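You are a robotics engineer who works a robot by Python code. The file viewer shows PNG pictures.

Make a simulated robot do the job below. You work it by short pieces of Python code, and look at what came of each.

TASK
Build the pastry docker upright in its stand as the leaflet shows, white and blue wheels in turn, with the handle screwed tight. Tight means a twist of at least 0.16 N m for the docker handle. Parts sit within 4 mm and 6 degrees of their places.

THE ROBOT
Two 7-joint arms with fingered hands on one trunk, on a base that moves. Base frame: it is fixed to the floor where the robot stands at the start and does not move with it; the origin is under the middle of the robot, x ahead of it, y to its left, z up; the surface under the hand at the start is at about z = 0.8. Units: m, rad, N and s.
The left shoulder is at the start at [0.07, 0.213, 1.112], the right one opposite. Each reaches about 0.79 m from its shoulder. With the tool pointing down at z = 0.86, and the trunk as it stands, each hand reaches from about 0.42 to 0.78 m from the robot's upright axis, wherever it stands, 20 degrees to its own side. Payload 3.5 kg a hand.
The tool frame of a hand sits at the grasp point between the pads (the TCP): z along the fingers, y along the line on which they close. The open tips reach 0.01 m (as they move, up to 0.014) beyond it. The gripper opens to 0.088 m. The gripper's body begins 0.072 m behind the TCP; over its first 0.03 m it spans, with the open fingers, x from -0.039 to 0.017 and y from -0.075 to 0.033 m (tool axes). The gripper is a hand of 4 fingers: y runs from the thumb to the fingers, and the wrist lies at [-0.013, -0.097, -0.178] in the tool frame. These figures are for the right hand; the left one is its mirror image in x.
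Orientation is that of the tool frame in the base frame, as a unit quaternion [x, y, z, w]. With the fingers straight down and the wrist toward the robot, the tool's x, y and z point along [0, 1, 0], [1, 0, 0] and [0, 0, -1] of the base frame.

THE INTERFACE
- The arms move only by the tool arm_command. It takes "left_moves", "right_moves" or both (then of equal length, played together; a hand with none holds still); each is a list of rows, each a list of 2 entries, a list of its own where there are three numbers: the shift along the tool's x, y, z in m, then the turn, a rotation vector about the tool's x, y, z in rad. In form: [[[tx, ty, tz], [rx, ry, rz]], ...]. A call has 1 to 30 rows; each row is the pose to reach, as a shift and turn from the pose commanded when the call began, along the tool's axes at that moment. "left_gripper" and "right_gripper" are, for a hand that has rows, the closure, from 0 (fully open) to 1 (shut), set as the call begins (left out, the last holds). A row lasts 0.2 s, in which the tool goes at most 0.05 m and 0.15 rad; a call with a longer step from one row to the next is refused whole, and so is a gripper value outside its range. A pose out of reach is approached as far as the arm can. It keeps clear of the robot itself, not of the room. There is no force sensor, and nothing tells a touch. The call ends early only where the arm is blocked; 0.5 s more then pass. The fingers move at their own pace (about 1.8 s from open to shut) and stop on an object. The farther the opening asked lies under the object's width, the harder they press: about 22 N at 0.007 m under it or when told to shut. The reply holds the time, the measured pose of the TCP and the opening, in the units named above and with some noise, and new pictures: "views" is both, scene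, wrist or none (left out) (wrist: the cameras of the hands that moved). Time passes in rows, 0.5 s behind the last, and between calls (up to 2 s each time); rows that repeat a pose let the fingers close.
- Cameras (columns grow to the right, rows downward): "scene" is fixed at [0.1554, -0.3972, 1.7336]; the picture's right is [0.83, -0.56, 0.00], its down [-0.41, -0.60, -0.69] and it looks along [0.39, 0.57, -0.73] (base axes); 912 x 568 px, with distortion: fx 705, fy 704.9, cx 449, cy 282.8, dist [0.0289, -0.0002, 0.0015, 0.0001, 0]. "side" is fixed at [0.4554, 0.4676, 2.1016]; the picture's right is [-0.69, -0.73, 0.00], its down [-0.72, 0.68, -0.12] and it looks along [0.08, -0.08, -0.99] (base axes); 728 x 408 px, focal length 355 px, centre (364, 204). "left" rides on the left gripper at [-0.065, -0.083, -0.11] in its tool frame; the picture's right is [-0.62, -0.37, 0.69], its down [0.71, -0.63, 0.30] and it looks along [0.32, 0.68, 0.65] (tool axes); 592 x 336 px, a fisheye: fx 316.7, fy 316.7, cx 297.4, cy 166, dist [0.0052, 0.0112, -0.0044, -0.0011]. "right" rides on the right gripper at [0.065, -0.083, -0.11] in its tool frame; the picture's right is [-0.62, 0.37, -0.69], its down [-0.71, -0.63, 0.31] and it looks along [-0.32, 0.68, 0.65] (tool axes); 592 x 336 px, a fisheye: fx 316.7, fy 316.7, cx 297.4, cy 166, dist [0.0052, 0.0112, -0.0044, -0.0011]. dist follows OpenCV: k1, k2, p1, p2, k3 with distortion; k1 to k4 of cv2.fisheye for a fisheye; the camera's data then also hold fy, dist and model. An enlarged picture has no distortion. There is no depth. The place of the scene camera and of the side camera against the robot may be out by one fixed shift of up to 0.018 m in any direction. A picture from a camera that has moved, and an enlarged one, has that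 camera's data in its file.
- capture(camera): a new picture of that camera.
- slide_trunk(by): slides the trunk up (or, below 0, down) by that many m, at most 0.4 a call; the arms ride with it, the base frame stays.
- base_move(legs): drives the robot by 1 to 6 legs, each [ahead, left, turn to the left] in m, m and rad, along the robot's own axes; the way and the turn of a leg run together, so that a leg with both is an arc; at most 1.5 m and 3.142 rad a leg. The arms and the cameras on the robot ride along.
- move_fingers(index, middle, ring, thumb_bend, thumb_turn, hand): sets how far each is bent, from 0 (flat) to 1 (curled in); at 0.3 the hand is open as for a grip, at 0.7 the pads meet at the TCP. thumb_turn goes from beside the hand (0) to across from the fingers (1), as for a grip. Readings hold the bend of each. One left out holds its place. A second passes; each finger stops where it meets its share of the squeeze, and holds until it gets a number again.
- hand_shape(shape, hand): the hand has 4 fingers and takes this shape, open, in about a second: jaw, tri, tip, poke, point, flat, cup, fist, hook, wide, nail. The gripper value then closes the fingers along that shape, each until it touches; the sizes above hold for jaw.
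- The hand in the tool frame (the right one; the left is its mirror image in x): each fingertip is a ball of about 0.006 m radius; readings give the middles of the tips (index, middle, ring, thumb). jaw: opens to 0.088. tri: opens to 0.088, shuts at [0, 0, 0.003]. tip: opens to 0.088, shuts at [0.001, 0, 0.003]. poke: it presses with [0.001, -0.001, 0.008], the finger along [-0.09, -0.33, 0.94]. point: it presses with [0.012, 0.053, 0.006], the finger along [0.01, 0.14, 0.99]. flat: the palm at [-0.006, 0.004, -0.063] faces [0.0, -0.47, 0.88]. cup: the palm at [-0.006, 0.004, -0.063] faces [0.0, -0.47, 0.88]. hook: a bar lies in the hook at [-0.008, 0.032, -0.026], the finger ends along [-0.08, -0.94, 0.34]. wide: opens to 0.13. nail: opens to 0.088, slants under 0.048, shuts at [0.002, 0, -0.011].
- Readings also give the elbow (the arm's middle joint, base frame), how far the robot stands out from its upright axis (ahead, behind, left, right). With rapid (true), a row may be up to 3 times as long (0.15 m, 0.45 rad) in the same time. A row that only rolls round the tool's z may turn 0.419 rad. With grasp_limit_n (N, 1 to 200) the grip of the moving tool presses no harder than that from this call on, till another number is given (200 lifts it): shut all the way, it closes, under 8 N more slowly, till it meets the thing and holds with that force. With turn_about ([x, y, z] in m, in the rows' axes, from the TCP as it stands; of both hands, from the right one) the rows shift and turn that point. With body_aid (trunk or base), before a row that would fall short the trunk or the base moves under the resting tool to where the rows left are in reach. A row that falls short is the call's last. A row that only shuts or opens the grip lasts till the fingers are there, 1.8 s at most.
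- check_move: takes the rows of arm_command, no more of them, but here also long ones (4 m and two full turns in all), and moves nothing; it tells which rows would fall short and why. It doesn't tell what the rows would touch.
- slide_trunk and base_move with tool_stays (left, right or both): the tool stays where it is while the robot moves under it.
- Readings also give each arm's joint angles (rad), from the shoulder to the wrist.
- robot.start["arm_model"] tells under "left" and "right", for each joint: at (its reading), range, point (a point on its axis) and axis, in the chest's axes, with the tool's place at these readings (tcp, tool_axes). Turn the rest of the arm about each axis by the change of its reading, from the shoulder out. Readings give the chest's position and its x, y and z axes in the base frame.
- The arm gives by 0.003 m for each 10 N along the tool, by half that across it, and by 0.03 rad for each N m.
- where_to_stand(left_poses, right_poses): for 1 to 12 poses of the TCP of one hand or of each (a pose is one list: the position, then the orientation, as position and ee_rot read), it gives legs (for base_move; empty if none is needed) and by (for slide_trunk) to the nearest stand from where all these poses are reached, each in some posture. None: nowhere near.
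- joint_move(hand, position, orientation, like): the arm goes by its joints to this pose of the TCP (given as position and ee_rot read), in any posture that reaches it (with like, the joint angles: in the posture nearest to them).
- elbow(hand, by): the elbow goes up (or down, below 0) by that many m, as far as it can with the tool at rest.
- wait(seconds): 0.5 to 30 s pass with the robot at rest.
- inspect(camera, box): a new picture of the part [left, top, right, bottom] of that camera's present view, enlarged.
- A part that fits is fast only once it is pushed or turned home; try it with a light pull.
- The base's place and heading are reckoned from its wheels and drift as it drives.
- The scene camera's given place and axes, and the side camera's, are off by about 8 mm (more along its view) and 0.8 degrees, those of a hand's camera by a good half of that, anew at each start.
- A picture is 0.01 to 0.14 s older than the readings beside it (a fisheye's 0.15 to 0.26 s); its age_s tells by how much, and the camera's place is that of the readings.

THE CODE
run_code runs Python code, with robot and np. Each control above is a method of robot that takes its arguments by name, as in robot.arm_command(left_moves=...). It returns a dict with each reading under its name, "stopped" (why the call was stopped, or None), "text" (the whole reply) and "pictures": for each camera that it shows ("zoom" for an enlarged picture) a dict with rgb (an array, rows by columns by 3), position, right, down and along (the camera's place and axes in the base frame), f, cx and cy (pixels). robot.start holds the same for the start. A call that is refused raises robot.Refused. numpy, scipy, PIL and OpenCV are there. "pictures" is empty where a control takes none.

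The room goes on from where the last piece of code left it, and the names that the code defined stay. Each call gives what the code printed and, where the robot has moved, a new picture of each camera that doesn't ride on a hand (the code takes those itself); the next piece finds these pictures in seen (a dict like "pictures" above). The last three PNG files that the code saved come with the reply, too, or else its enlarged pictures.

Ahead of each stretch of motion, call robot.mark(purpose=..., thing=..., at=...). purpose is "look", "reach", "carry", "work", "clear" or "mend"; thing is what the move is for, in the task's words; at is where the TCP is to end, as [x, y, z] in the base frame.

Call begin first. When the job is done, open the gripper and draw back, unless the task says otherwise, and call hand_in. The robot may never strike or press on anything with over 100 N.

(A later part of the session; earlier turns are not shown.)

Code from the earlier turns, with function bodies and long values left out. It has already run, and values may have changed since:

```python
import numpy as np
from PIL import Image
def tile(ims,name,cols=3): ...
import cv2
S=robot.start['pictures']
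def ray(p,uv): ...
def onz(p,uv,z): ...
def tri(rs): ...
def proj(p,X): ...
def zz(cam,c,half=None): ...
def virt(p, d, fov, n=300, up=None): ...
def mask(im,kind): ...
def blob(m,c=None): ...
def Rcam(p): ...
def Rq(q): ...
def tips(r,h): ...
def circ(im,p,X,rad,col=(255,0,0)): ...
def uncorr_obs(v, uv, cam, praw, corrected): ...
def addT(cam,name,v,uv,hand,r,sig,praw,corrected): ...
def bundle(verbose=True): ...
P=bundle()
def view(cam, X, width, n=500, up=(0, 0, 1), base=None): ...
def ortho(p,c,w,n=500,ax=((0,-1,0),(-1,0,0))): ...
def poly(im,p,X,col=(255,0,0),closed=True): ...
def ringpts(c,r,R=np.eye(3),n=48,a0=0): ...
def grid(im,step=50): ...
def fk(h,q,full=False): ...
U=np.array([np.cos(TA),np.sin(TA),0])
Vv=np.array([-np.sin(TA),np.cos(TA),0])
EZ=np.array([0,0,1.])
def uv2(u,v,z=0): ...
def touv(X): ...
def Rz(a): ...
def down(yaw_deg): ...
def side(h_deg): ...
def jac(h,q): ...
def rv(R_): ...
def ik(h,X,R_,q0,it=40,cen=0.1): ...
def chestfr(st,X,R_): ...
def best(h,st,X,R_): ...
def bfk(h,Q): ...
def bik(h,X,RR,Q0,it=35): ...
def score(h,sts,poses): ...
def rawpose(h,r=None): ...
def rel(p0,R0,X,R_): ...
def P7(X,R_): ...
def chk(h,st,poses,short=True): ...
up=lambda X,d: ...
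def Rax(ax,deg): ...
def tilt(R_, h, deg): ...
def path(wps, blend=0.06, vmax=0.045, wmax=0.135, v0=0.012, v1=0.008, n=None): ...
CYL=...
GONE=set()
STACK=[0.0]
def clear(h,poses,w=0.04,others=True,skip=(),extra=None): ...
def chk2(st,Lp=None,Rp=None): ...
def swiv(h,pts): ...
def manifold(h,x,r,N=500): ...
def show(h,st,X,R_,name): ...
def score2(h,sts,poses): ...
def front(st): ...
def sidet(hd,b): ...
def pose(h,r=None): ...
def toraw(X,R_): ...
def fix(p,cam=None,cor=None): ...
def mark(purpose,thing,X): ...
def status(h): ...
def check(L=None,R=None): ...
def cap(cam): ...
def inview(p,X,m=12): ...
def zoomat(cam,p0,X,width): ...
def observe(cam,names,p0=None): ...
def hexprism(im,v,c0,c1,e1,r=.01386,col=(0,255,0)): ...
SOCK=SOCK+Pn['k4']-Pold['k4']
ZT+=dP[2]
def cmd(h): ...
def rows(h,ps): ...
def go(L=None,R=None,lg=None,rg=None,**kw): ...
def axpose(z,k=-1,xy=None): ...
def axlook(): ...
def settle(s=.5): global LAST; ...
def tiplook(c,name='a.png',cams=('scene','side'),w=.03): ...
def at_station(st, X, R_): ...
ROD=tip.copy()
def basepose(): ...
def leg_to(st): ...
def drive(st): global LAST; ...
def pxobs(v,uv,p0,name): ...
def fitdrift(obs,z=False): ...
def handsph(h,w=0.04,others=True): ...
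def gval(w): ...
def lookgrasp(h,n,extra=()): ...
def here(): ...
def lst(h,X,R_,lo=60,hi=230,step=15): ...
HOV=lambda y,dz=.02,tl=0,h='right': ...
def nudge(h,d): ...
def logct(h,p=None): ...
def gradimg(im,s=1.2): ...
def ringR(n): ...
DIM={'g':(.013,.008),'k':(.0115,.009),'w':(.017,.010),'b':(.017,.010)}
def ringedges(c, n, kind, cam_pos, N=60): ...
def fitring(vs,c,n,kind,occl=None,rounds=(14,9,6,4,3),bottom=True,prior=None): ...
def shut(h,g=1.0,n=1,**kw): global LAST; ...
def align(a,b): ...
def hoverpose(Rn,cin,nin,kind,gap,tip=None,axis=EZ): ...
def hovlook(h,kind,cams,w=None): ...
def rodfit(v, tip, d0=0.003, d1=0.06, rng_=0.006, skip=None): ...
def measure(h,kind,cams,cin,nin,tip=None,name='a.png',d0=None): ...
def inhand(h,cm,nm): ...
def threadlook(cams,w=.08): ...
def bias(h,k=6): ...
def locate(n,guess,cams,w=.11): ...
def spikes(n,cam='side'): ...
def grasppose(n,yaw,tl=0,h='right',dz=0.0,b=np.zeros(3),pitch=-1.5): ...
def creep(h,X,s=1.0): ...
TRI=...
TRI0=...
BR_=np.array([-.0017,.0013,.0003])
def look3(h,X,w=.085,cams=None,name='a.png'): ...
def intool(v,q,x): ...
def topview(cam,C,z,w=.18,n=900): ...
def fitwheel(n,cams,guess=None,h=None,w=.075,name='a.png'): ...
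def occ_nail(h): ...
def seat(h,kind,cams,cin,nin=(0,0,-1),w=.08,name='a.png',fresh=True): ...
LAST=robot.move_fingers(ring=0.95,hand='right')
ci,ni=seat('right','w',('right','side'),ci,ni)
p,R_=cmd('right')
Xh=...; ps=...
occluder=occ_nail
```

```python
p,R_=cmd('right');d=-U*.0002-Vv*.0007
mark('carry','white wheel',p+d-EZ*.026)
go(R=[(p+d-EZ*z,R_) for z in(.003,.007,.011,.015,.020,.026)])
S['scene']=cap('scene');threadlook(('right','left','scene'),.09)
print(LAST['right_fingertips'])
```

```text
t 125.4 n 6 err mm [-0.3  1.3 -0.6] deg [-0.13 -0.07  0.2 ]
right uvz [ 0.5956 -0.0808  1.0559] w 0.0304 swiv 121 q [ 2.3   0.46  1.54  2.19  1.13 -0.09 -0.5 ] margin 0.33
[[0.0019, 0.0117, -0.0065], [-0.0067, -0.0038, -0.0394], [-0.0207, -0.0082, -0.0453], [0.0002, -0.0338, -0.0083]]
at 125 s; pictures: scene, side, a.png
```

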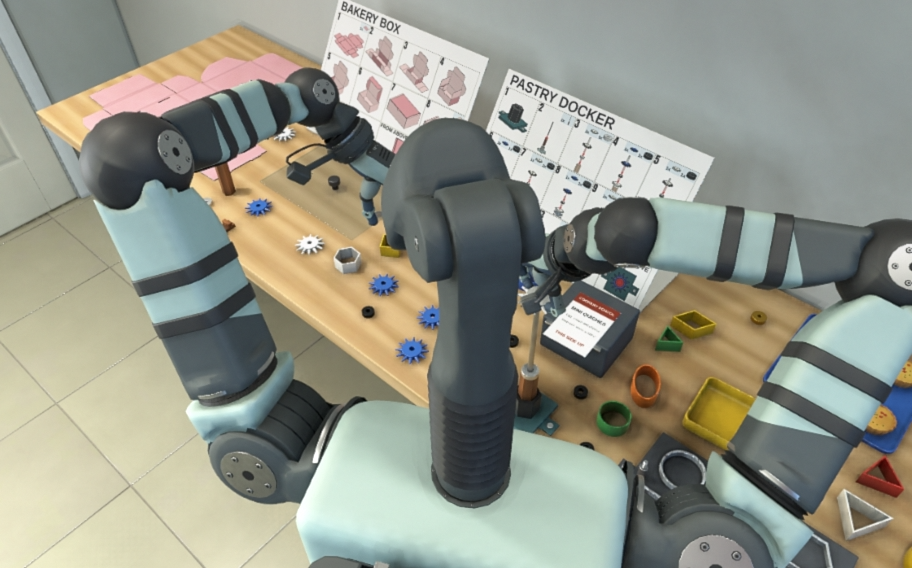

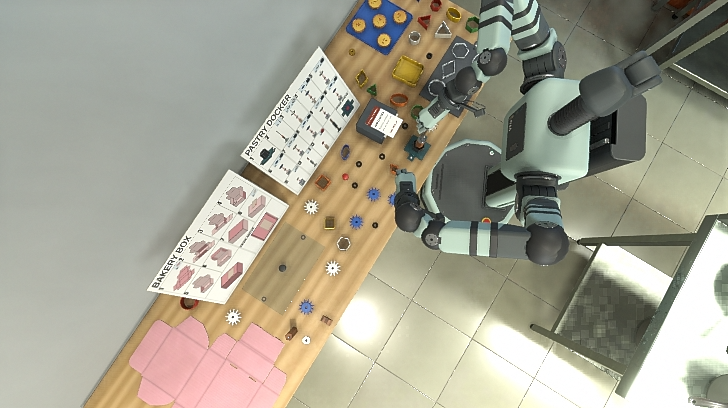

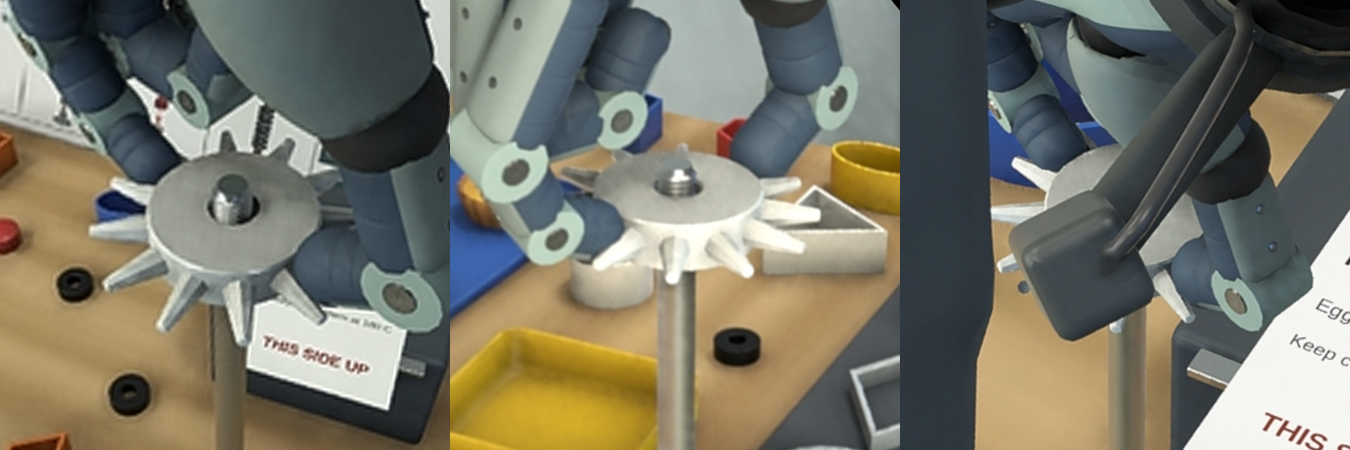

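```python
mark('clear','white wheel',cmd('right')[0])
shut('right',gval(.072),3)
print(LAST['right_shape'])
S['scene']=cap('scene');S['side']=cap('side')
tile([Image.fromarray(view('scene',np.r_[SOCK[:2],.93],.16,600)['rgb']),Image.fromarray(view('right',ROD-EZ*.03,.16,600)['rgb']),Image.fromarray(view('left',ROD-EZ*.08,.26,600)['rgb'])],'a.png',3)
```

```text
t 127.7 w 0.0771 [[-0.0003, 0.0424, 0.0036], [0.0008, -0.0491, 0.0022]] None z 0.2566
nail
at 128 s; pictures: scene, side, a.png
```

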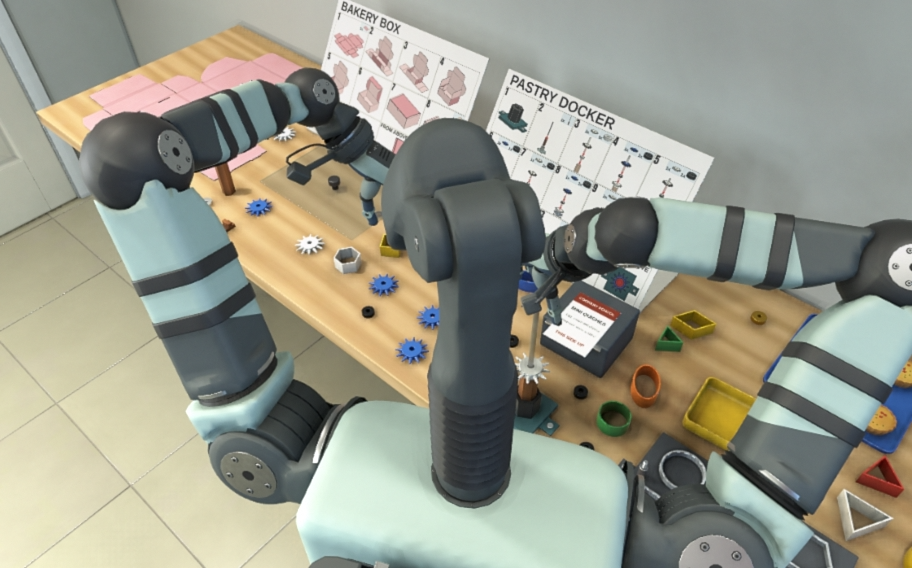

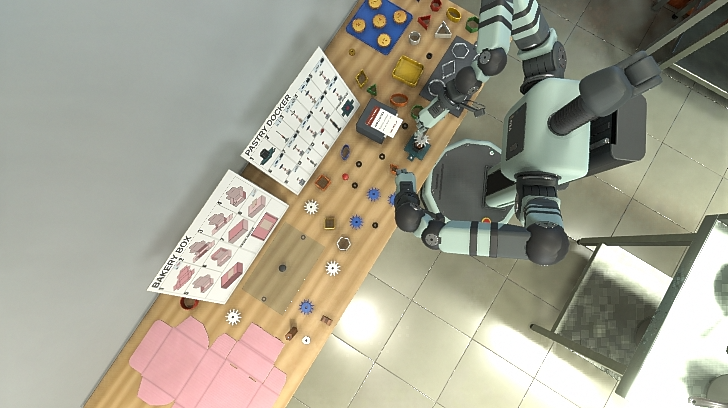

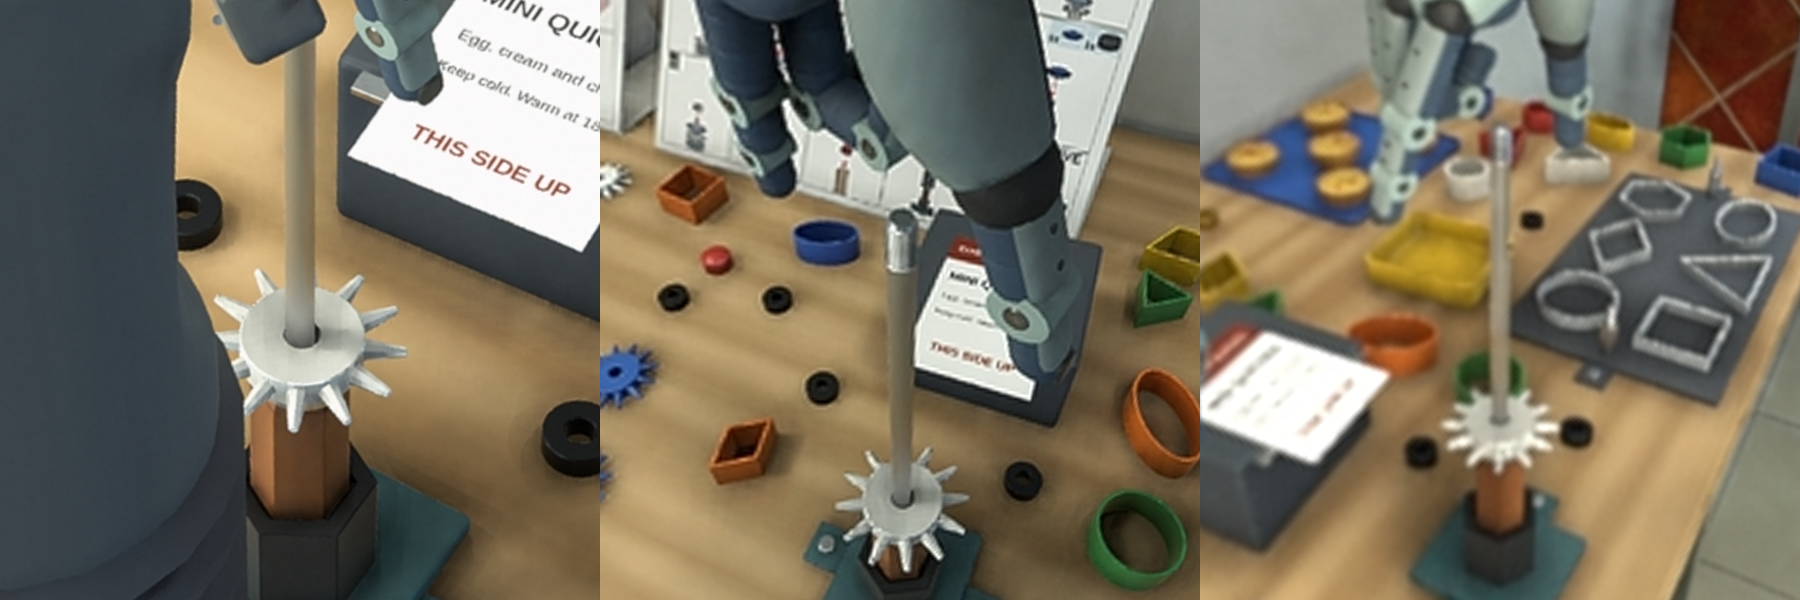

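```python
STACK[0]=.018
print(np.array([touv(t) for t in TRI]).round(4) if np.array(TRI).shape[1]==3 else TRI);print(np.array([touv(t) for t in TRI0]).round(4))
C0=np.r_[uv2(.84,-.195)[:2],ZT]
def mk(cam):
    im=np.array(topview(cam,C0,.0252,.12,800));t=touv(C0)
    for Q,col in((TRI,(255,0,0)),(TRI0,(255,0,255))):
        for q in Q:
            q=touv(q);cv2.circle(im,(int(400-(q[1]-t[1])/.12*800),int(400-(q[0]-t[0])/.12*800)),4,col,-1)
    return Image.fromarray(im)
tile([mk('scene'),mk('side')],'a.png',2)
```

```text
[[ 0.8689 -0.1749  0.8244]
 [ 0.8526 -0.213   0.8244]
 [ 0.8276 -0.1798  0.8247]]
[[ 0.8306 -0.1854  0.8243]
 [ 0.841  -0.2234  0.8243]
 [ 0.8034 -0.2134  0.8243]]
at 128 s; pictures: a.png
```

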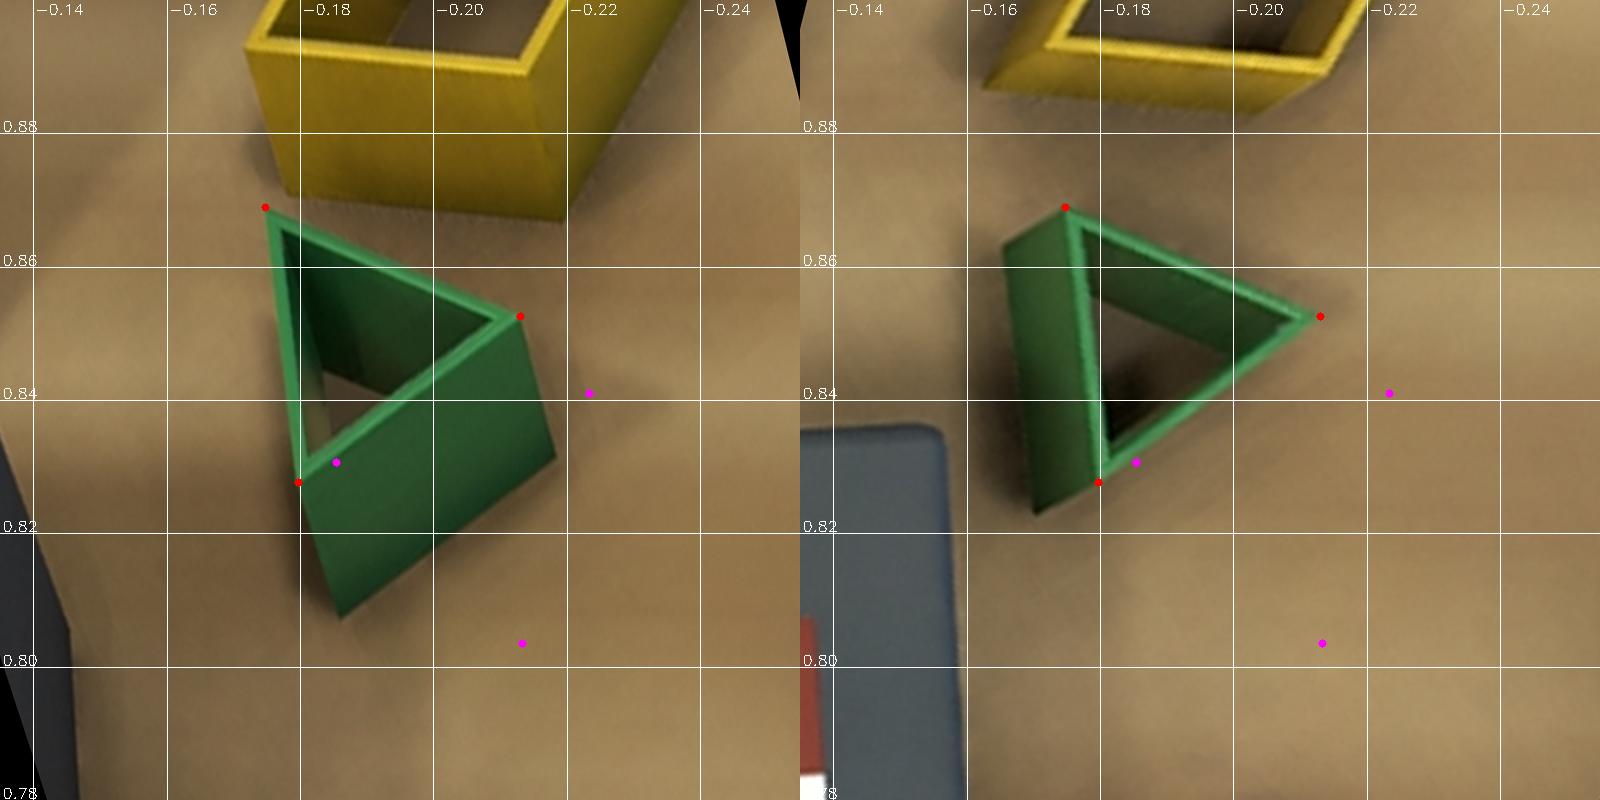

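```python
Xg=np.r_[uv2(.8411,-.1956)[:2],.8245-.0045+.003];Rg=down(37)
p,R_=cmd('right')
ps=path([(p,R_),(p+EZ*.018-R_[:,0]*.05,R_,.03),(Xg+EZ*.09-U*.03,Rg,.06),(Xg+EZ*.018-np.r_[BR_[:2],0],Rg)],v0=.012,v1=.008)
print(len(ps),check(R=ps),clear('right',ps,.04,'tip',skip=('gtri',)))
mark('mend','green triangle cutter',Xg)
LAST=robot.hand_shape(shape='tip',hand='right')
go(R=ps,rg=gval(.009),grasp_limit_n=10);settle(.5)
V1=look3('right',Xg+EZ*.004,.08)
p2,R2=pose('right');print(LAST['right_fingertips'],'wall in tool',(R2.T@(Xg-p2)*1e3).round(1))
```

```text
12 OK [(15.4, 'rod', 0, 13), (15.9, 'diamond', 11, 0), (27.8, 'box', 8, 0), (32.7, 'table', 11, 0)]
t 132.0 n 12 err mm [-1.6  1.3  0.9] deg [ 0.    0.   -0.03]
right uvz [ 0.8412 -0.1956  0.8419] w 0.0067 swiv 116 q [ 1.8   0.81  1.12  1.75  0.77  0.31 -0.91] margin 0.70
[[0.0009, 0.0102, 0.0044], [-0.0069, -0.0031, -0.0394], [-0.0215, -0.0061, -0.0459], [0.0004, -0.0114, 0.003]] wall in tool [-0.1 -0.  19.1]
at 133 s; pictures: scene, side, a.png
```

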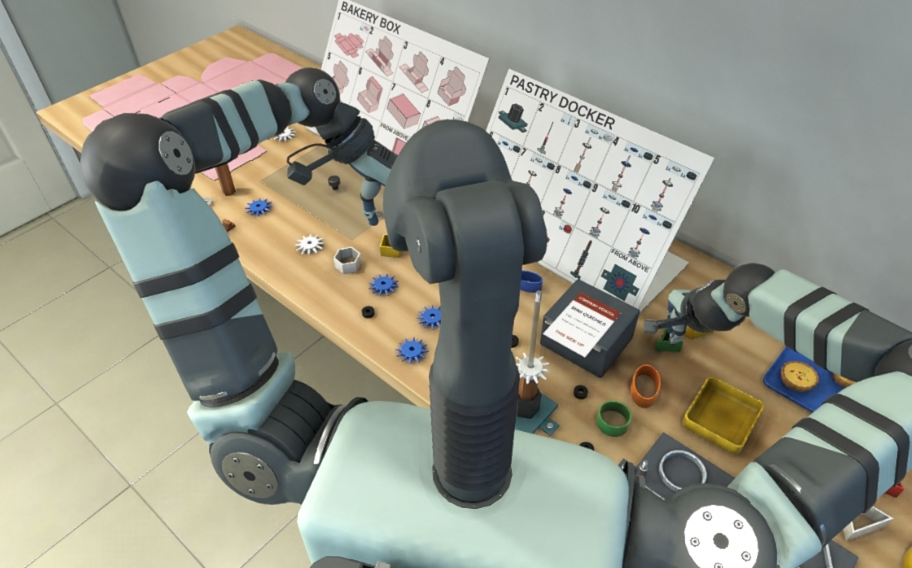

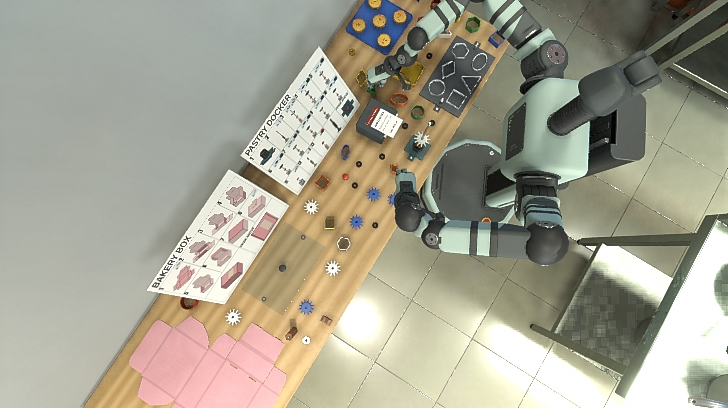

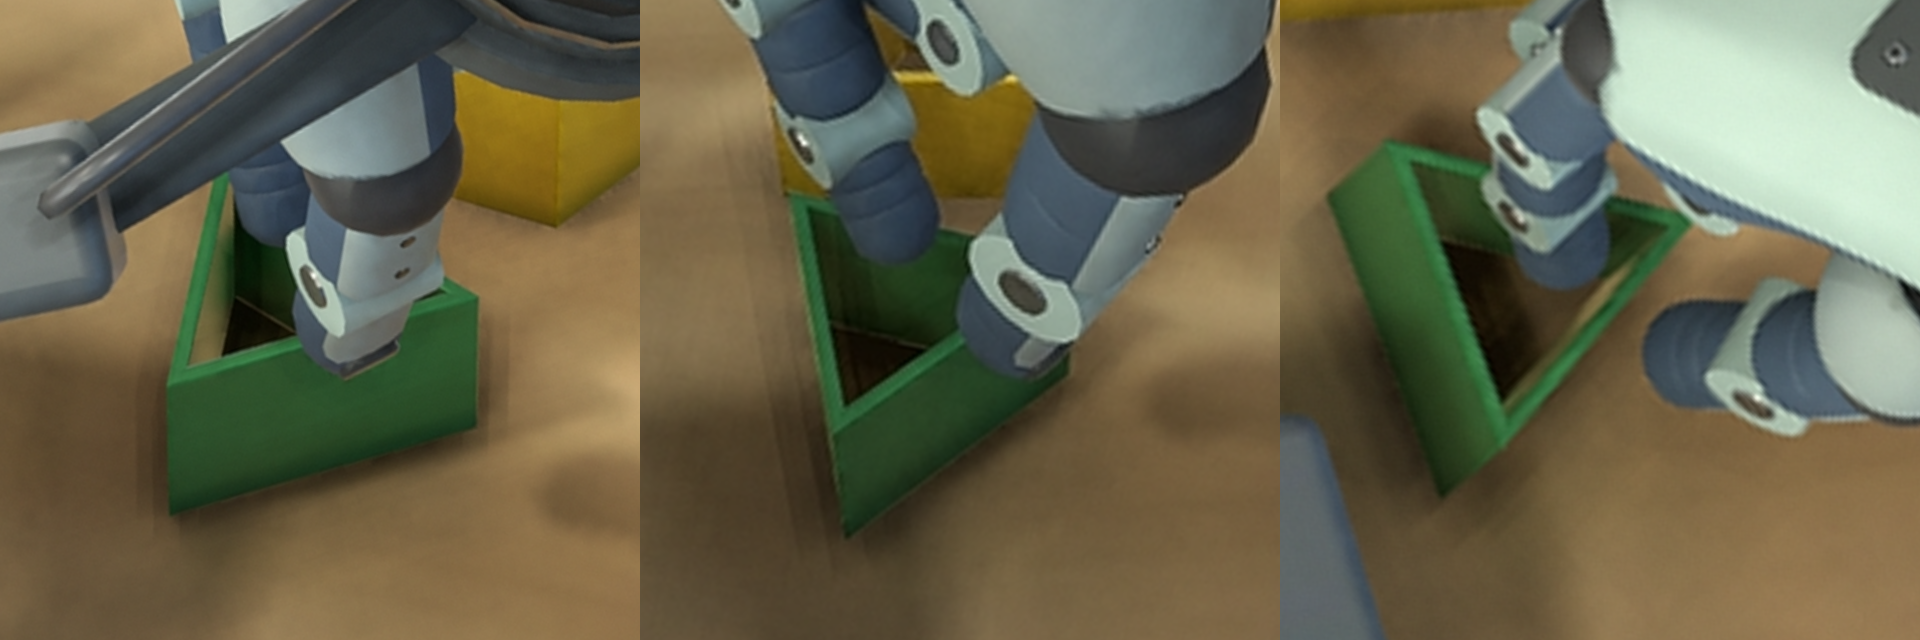

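```python
p,R_=cmd('right');X1=p-EZ*.0185
mark('mend','green triangle cutter',X1)
go(R=[(X1+EZ*.010,R_),(X1+EZ*.003,R_),(X1,R_)])
shut('right',1.0,2,grasp_limit_n=8)
V1=look3('right',Xg+EZ*.004,.08)
```

```text
t 133.4 n 3 err mm [-1.2  1.1  0.9] deg [-0.15 -0.07 -0.03]
right uvz [ 0.8415 -0.1959  0.8234] w 0.0067 swiv 115 q [ 1.73  0.81  1.14  1.73  0.73  0.34 -0.95] margin 0.74
t 134.5 w 0.0 [[0.0011, 0.0039, 0.0023], [0.0006, -0.0046, 0.0022]] None z 0.0244
at 135 s; pictures: scene, side, a.png
```

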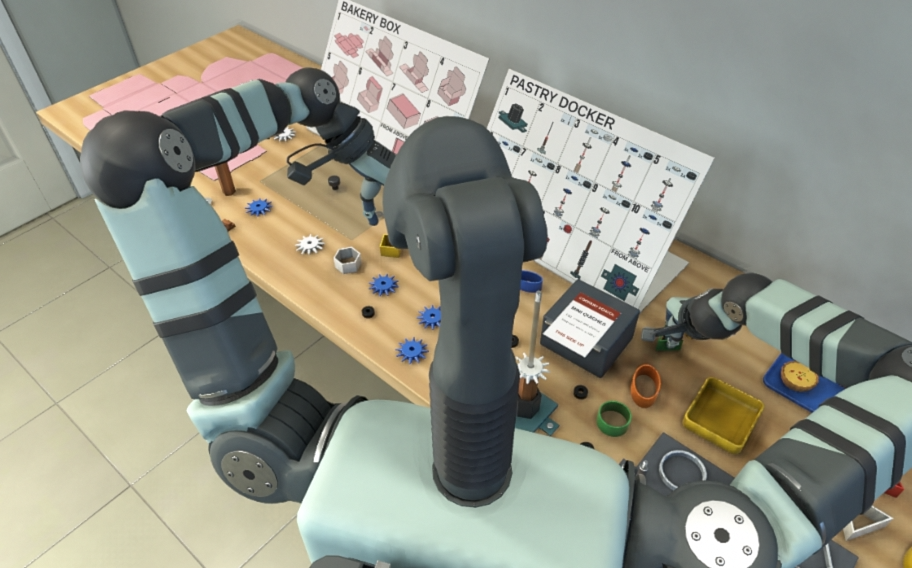

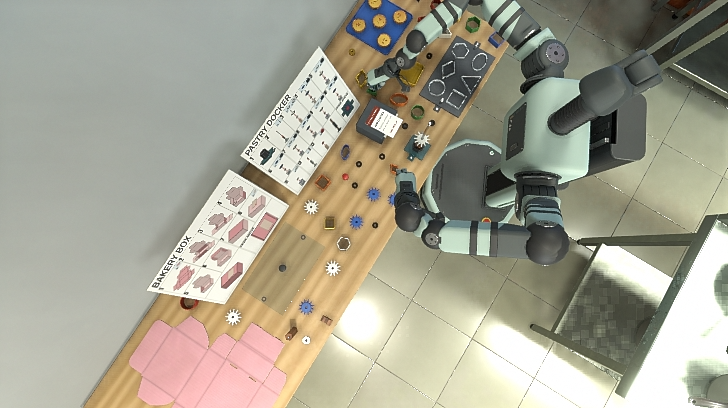

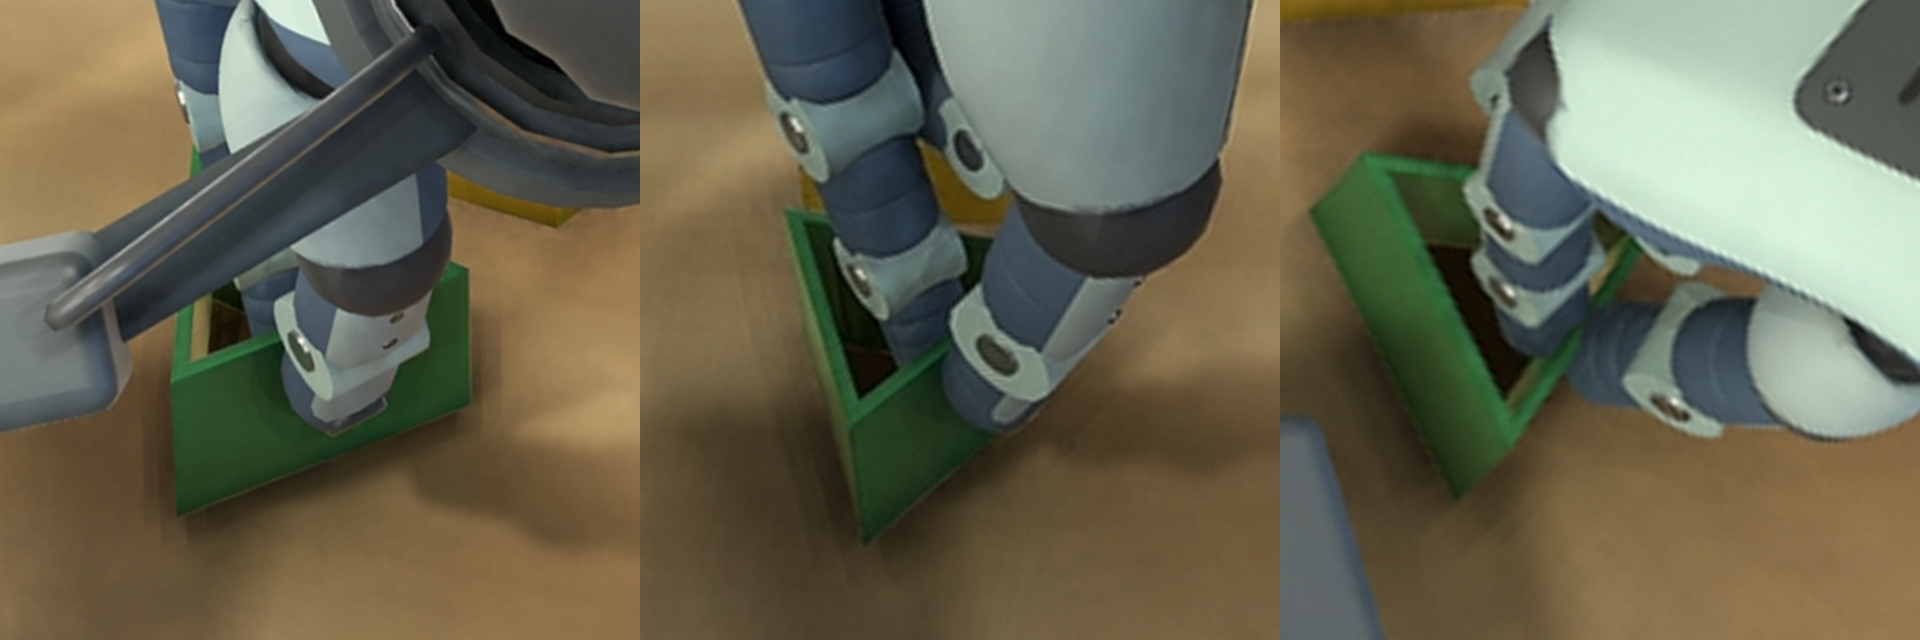

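```python
p,R_=cmd('right');R1=down(37+32.5);X1=np.r_[uv2(.8223,-.2178)[:2]-BR_[:2],p[2]-.001]
ps=[]
for t,z in((.08,.003),(.3,.004),(.52,.004),(.74,.004),(.94,.003),(1,0)):
    ps.append((p+(X1-p)*t+EZ*z,down(37+32.5*t)))
mark('mend','green triangle cutter',X1)
go(R=ps)
shut('right',gval(.009),2)
S['scene']=cap('scene');S['side']=cap('side')
tile([mk('scene'),mk('side')],'a.png',2)
```

```text
t 136.2 n 6 err mm [-1.8  1.6  1.2] deg [-0.01 -0.11 -0.09]
right uvz [ 0.8223 -0.2175  0.8227] w 0.0 swiv 115 q [ 1.78  0.94  1.04  1.69  0.55 -0.08 -1.55] margin 0.82
t 137.9 w 0.0082 [[0.0007, 0.0112, 0.0043], [0.0005, -0.012, 0.0028]] None z 0.0236
at 138 s; pictures: scene, side, a.png
```

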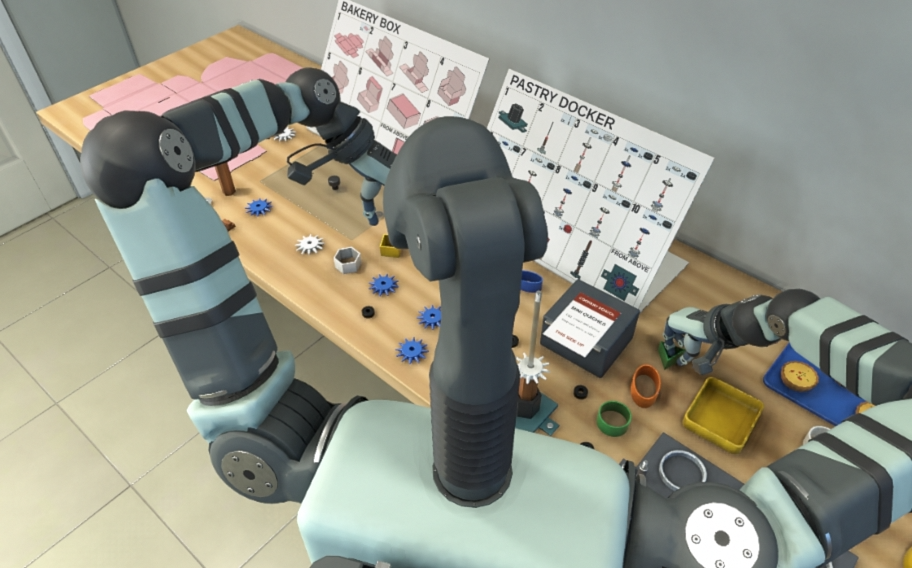

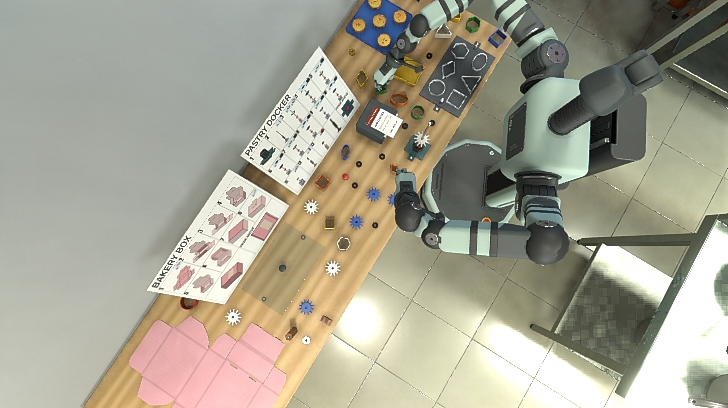

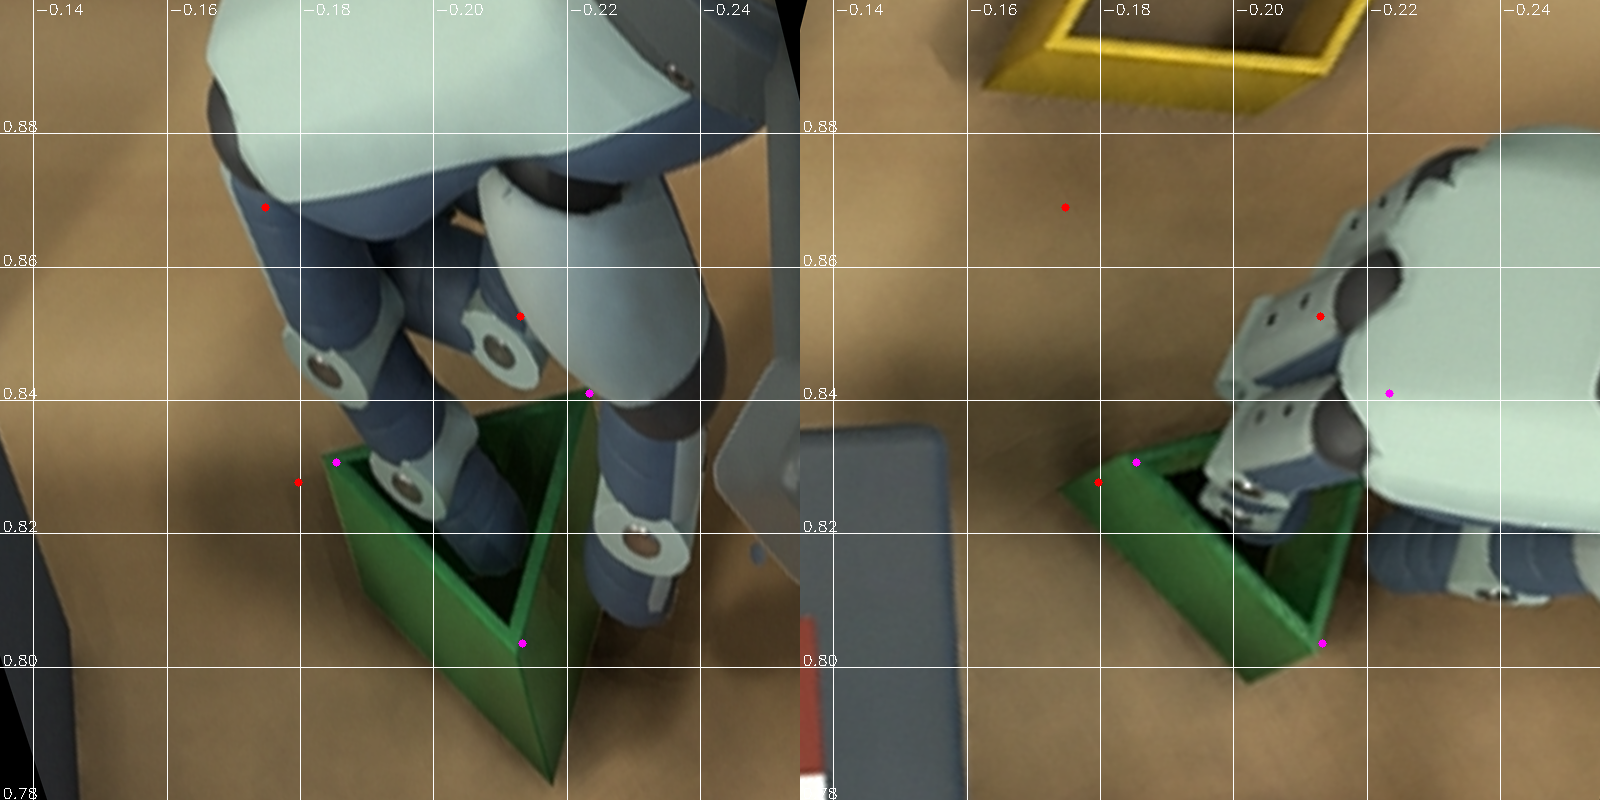

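```python
CYL['gtri']=(.825,-.2074,.024,.025)
res=[]
for yaw in range(30,135,5):
    for tl in range(-10,50,5):
        X,R_=grasppose('k4',yaw,tl,dz=.002,pitch=-.5)
        c_=clear('right',[(X,R_)],.034,'tip',skip=('k4','table'))
        res.append((c_[0][0],yaw,tl,c_[:3]))
res.sort(reverse=True)
for r in res[:14]: print(r)
print([r for r in res if r[2]<=15][:6])
C0=np.r_[P['k4'][:2],ZT]
tile([topview('scene',C0,.009,.22),topview('side',C0,.009,.22)],'a.png',2)
```

```text
(6.9, 130, 25, [(6.9, 'green', 0, 15), (7.5, 'card', 0, 33), (12.5, 'plate', 0, 3)])
(6.5, 80, 35, [(6.5, 'stack', 0, 20), (6.8, 'card', 0, 32), (7.1, 'green', 0, 14)])
(5.5, 125, 25, [(5.5, 'green', 0, 15), (6.8, 'card', 0, 33), (13.7, 'plate', 0, 3)])
(5.2, 85, 45, [(5.2, 'green', 0, 15), (6.1, 'stack', 0, 20), (9.7, 'sock', 0, 9)])
(5.2, 85, 35, [(5.2, 'green', 0, 14), (7.8, 'card', 0, 32), (9.1, 'stack', 0, 20)])
(5.1, 85, 40, [(5.1, 'green', 0, 15), (6.7, 'stack', 0, 20), (11.5, 'card', 0, 32)])
(5.0, 85, 30, [(5.0, 'card', 0, 32), (5.1, 'green', 0, 14), (12.9, 'stack', 0, 20)])
(4.5, 120, 25, [(4.5, 'green', 0, 15), (6.1, 'card', 0, 33), (15.0, 'plate', 0, 3)])
(4.3, 80, 30, [(4.3, 'card', 0, 32), (6.8, 'green', 0, 14), (10.7, 'stack', 0, 20)])
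(4.2, 75, 35, [(4.2, 'stack', 0, 20), (5.9, 'card', 0, 32), (9.3, 'green', 0, 14)])
(4.1, 130, 30, [(4.1, 'green', 0, 15), (11.6, 'plate', 0, 3), (12.9, 'card', 0, 33)])
(3.8, 115, 25, [(3.8, 'green', 0, 15), (5.4, 'card', 0, 33), (16.4, 'plate', 0, 4)])
(3.8, 90, 30, [(3.8, 'green', 0, 14), (5.7, 'card', 0, 32), (15.4, 'stack', 0, 20)])
(3.8, 80, 40, [(3.8, 'stack', 0, 20), (7.6, 'green', 0, 14), (10.3, 'card', 0, 32)])
[(-2.2, 130, 15, [(-2.2, 'card', 0, 33), (12.3, 'green', 0, 15), (14.2, 'plate', 0, 3)]), (-3.4, 125, 15, [(-3.4, 'card', 0, 33), (10.6, 'green', 0, 15), (15.5, 'plate', 0, 3)]), (-4.6, 120, 15, [(-4.6, 'card', 0, 33), (9.2, 'green', 0, 15), (16.9, 'plate', 0, 3)]), (-5.7, 115, 15, [(-5.7, 'card', 0, 33), (7.8, 'green', 0, 14), (18.5, 'plate', 0, 3)]), (-5.8, 30, -10, [(-5.8, 'card', 0, 9), (2.5, 'box', 0, 29), (16.0, 'green', 0, 14)]), (-6.7, 110, 15, [(-6.7, 'card', 0, 33), (6.6, 'green', 0, 14), (20.2, 'plate', 0, 3)])]
at 138 s; pictures: a.png
```

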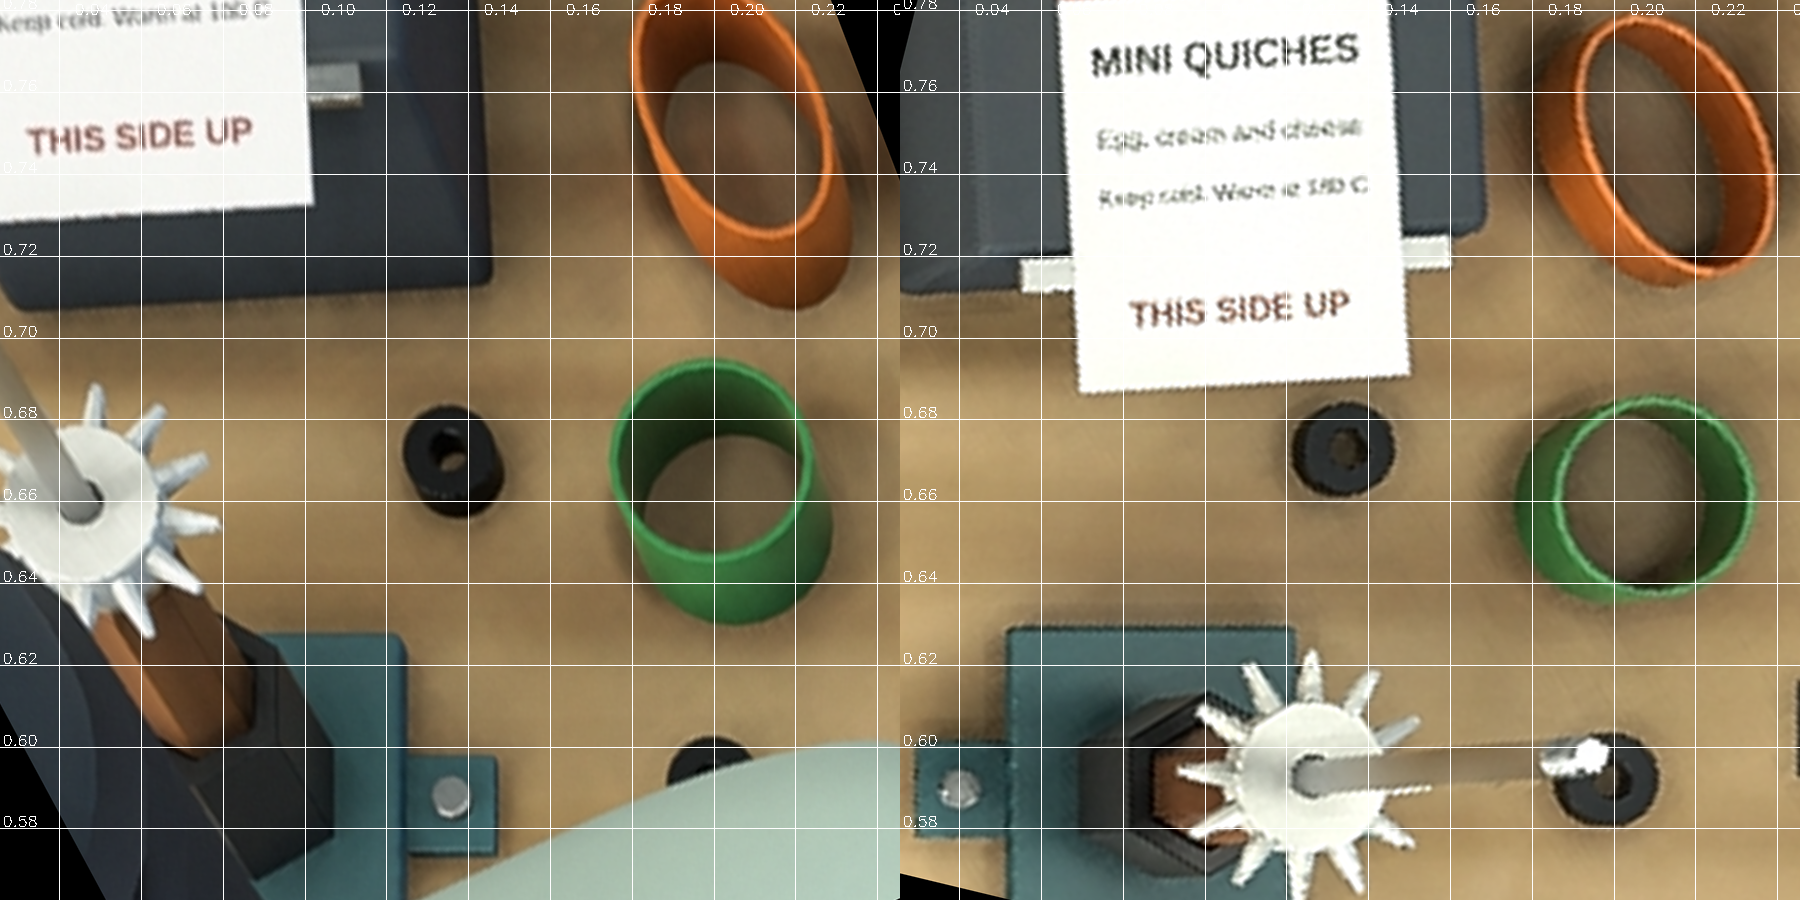

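```python
def fitpart(n,cams,h=None,w=.06,name='a.png',guess=None):
    k=n[0];X=np.r_[(P[n] if guess is None else guess)[:2],ZT+DIM[k][1]-.0007];vs=[view(c,X,w,500) for c in cams]
    c,nn,ims,q=fitring(vs,X,EZ,k,occluder(h) if h else None,rounds=(30,20,12,8,5,3),bottom=True,prior=lambda a,b:np.r_[(b-EZ)/.002,(a[2]-X[2])/.0003])
    tile([Image.fromarray(i) for i in ims],name,3);print(n,touv(c),'was',touv(P[n]),'q %.2f'%q);return c
c=fitpart('k4',('scene','side'))
P['k4']=np.r_[c[:2],P['k4'][2]]
CYL['green']=(.660,-.2035,.025,.025)
p,R_=cmd('right')
for yaw,tl in((80,35),(82,33),(85,33),(78,35),(128,25)):
    X,R1=grasppose('k4',yaw,tl,dz=.002,pitch=-.5)
    for nm,dd in(('z',-R1[:,2]),('up',EZ),('mix',-R1[:,2]*.9-Vv*.25)):
        ap=[(X+dd*s,R1) for s in np.arange(0,.13,.008)]
        print(yaw,tl,nm,clear('right',ap,.034,'tip',skip=('k4','table'))[:3])
    print('  ',check(R=[(p+EZ*.03,R_),(np.r_[uv2(.72,-.2)[:2],.93],R1),(X+EZ*.04-Vv*.02,R1),(X,R1)])[:200])
```

```text
k4 [ 0.6722 -0.1355  0.8083] was [ 0.6725 -0.1355  0.8037] q 0.56
80 35 z [(-19.1, 'stack', 9, 8), (-3.3, 'rod', 15, 6), (-1.8, 'grip', 11, 6)]
80 35 up [(-0.6, 'card', 9, 0), (3.6, 'stack', 2, 20), (8.8, 'green', 0, 14)]
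80 35 mix [(-2.4, 'stack', 8, 9), (6.2, 'card', 1, 32), (8.8, 'green', 0, 14)]
   OK
82 33 z [(-15.8, 'stack', 9, 8), (-0.3, 'rod', 15, 6), (2.5, 'grip', 11, 6)]
82 33 up [(-1.1, 'card', 3, 31), (6.8, 'stack', 2, 20), (7.8, 'green', 0, 14)]
82 33 mix [(1.3, 'stack', 8, 9), (4.9, 'card', 1, 32), (7.8, 'green', 0, 14)]
   OK
85 33 z [(-13.7, 'stack', 11, 6), (3.5, 'grip', 11, 6), (4.3, 'rod', 15, 6)]
85 33 up [(-0.8, 'card', 3, 31), (6.8, 'green', 0, 14), (8.4, 'stack', 2, 20)]
85 33 mix [(4.0, 'stack', 7, 9), (5.7, 'card', 1, 32), (6.8, 'green', 0, 14)]
   OK
78 35 z [(-19.1, 'stack', 9, 8), (-6.6, 'rod', 15, 6), (-2.5, 'grip', 8, 8)]
78 35 up [(-1.4, 'card', 9, 0), (2.6, 'stack', 2, 20), (9.6, 'green', 0, 14)]
78 35 mix [(-4.5, 'stack', 8, 9), (5.6, 'card', 1, 32), (9.6, 'green', 0, 14)]
   OK
128 25 z [(6.1, 'card', 2, 31), (7.4, 'green', 0, 15), (12.7, 'plate', 0, 3)]
128 25 up [(-2.3, 'card', 3, 31), (7.4, 'green', 0, 15), (12.7, 'plate', 0, 3)]
128 25 mix [(7.4, 'green', 0, 15), (7.5, 'card', 0, 33), (12.7, 'plate', 0, 3)]
   OK
at 138 s; pictures: scene, side, a.png
```

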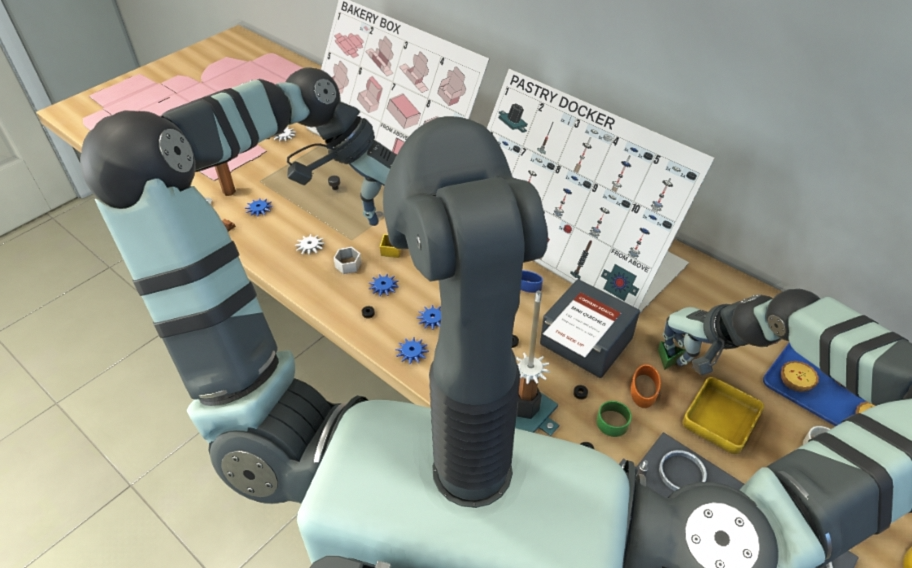

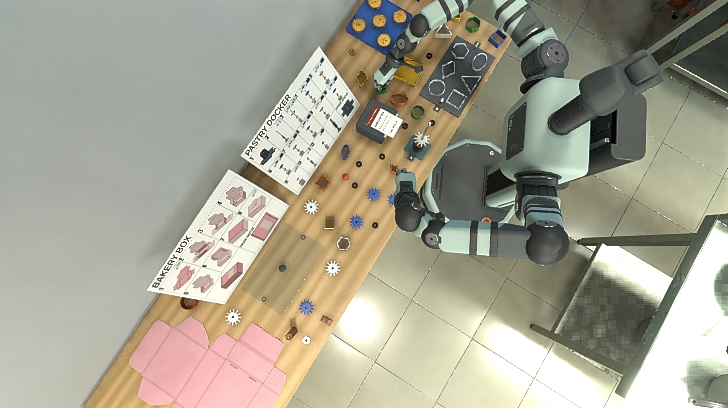

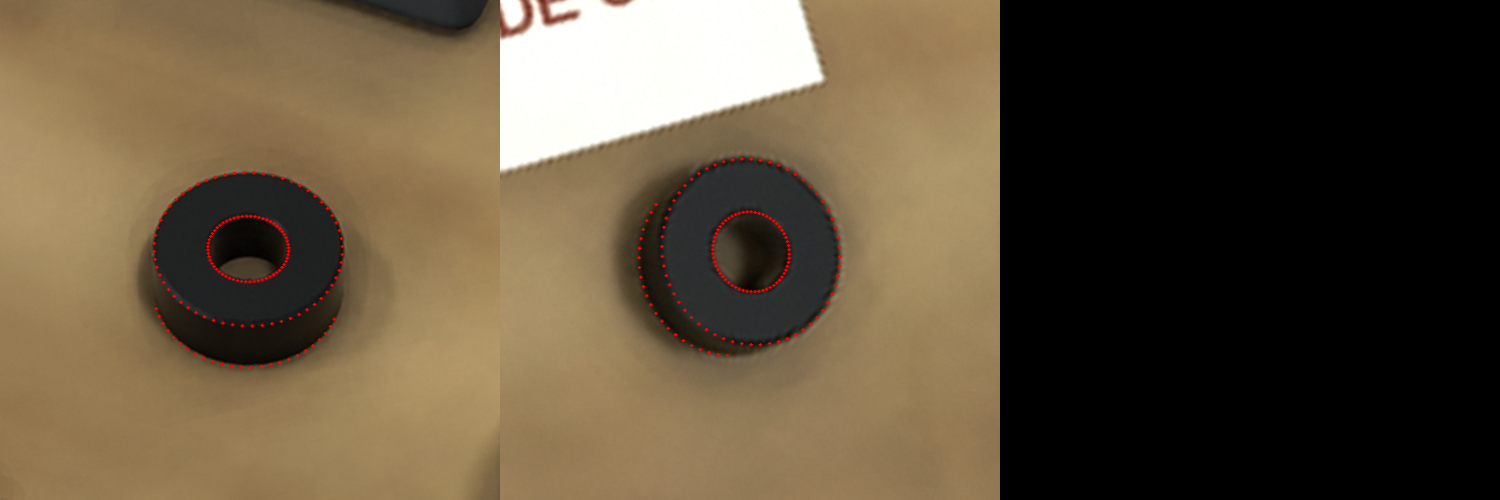

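```python
rng=np.random.default_rng(0)
def best_approach(h,n,X,R1,w,zs=(.015,.035,.07,.12),skip=()):
    pts=[X];out=[]
    for z in zs:
        best=None
        for du in np.arange(-.03,.031,.004):
            for dv in np.arange(-.05,.051,.004):
                d=z-(pts[-1][2]-X[2])
                if np.hypot(du,dv)>1.1*d: continue
                Q=np.r_[(pts[-1]+U*du+Vv*dv)[:2],X[2]+z]
                c_=clear(h,[(pts[-1]+(Q-pts[-1])*t,R1) for t in(.3,.65,1)],w,'tip',skip=(n,'table')+skip)
                ce=clear(h,[(Q,R1)],w,'tip',skip=(n,'table')+skip)
                sc=min(c_[0][0],15)+min(ce[0][0],25)*.6-np.hypot(du,dv)*40
                if best is None or sc>best[0]: best=(sc,Q,c_[:2])
        pts.append(best[1]);print('  ',(touv(best[1]-X)*1e3).round(0),best[2])
    return pts
for yaw,tl in((82,33),(128,25)):
    X,R1=grasppose('k4',yaw,tl,dz=.002,pitch=-.5);print(yaw,tl,clear('right',[(X,R1)],.034,'tip',skip=('k4','table')))
    pts=best_approach('right','k4',X,R1,.034)
```

```text
82 33 [(6.2, 'card', 0, 32), (7.8, 'green', 0, 14), (8.7, 'stack', 0, 20), (19.5, 'sock', 0, 9)]
   [-10.  -6.  15.] [(5.0, 'card', 0, 32), (5.6, 'stack', 2, 20)]
   [ -8. -12.  35.] [(6.5, 'green', 0, 11), (7.4, 'stack', 0, 20)]
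   [-18. -34.  70.] [(16.4, 'stack', 0, 9), (19.5, 'card', 0, 3)]
   [-20. -36. 120.] [(28.8, 'card', 0, 0), (32.3, 'stack', 0, 7)]
128 25 [(7.4, 'green', 0, 15), (7.5, 'card', 0, 33), (12.7, 'plate', 0, 3), (21.5, 'box', 0, 10)]
   [-14.   6.  15.] [(10.5, 'green', 0, 15), (10.8, 'card', 1, 30)]
   [-24.  -4.  35.] [(14.7, 'plate', 0, 0), (14.8, 'card', 0, 31)]
   [-18. -14.  70.] [(20.5, 'stack', 0, 28), (26.5, 'green', 0, 10)]
   [-20. -16. 120.] [(27.1, 'stack', 0, 4), (38.7, 'card', 0, 0)]
at 138 s; pictures: none, as the robot has not moved
```

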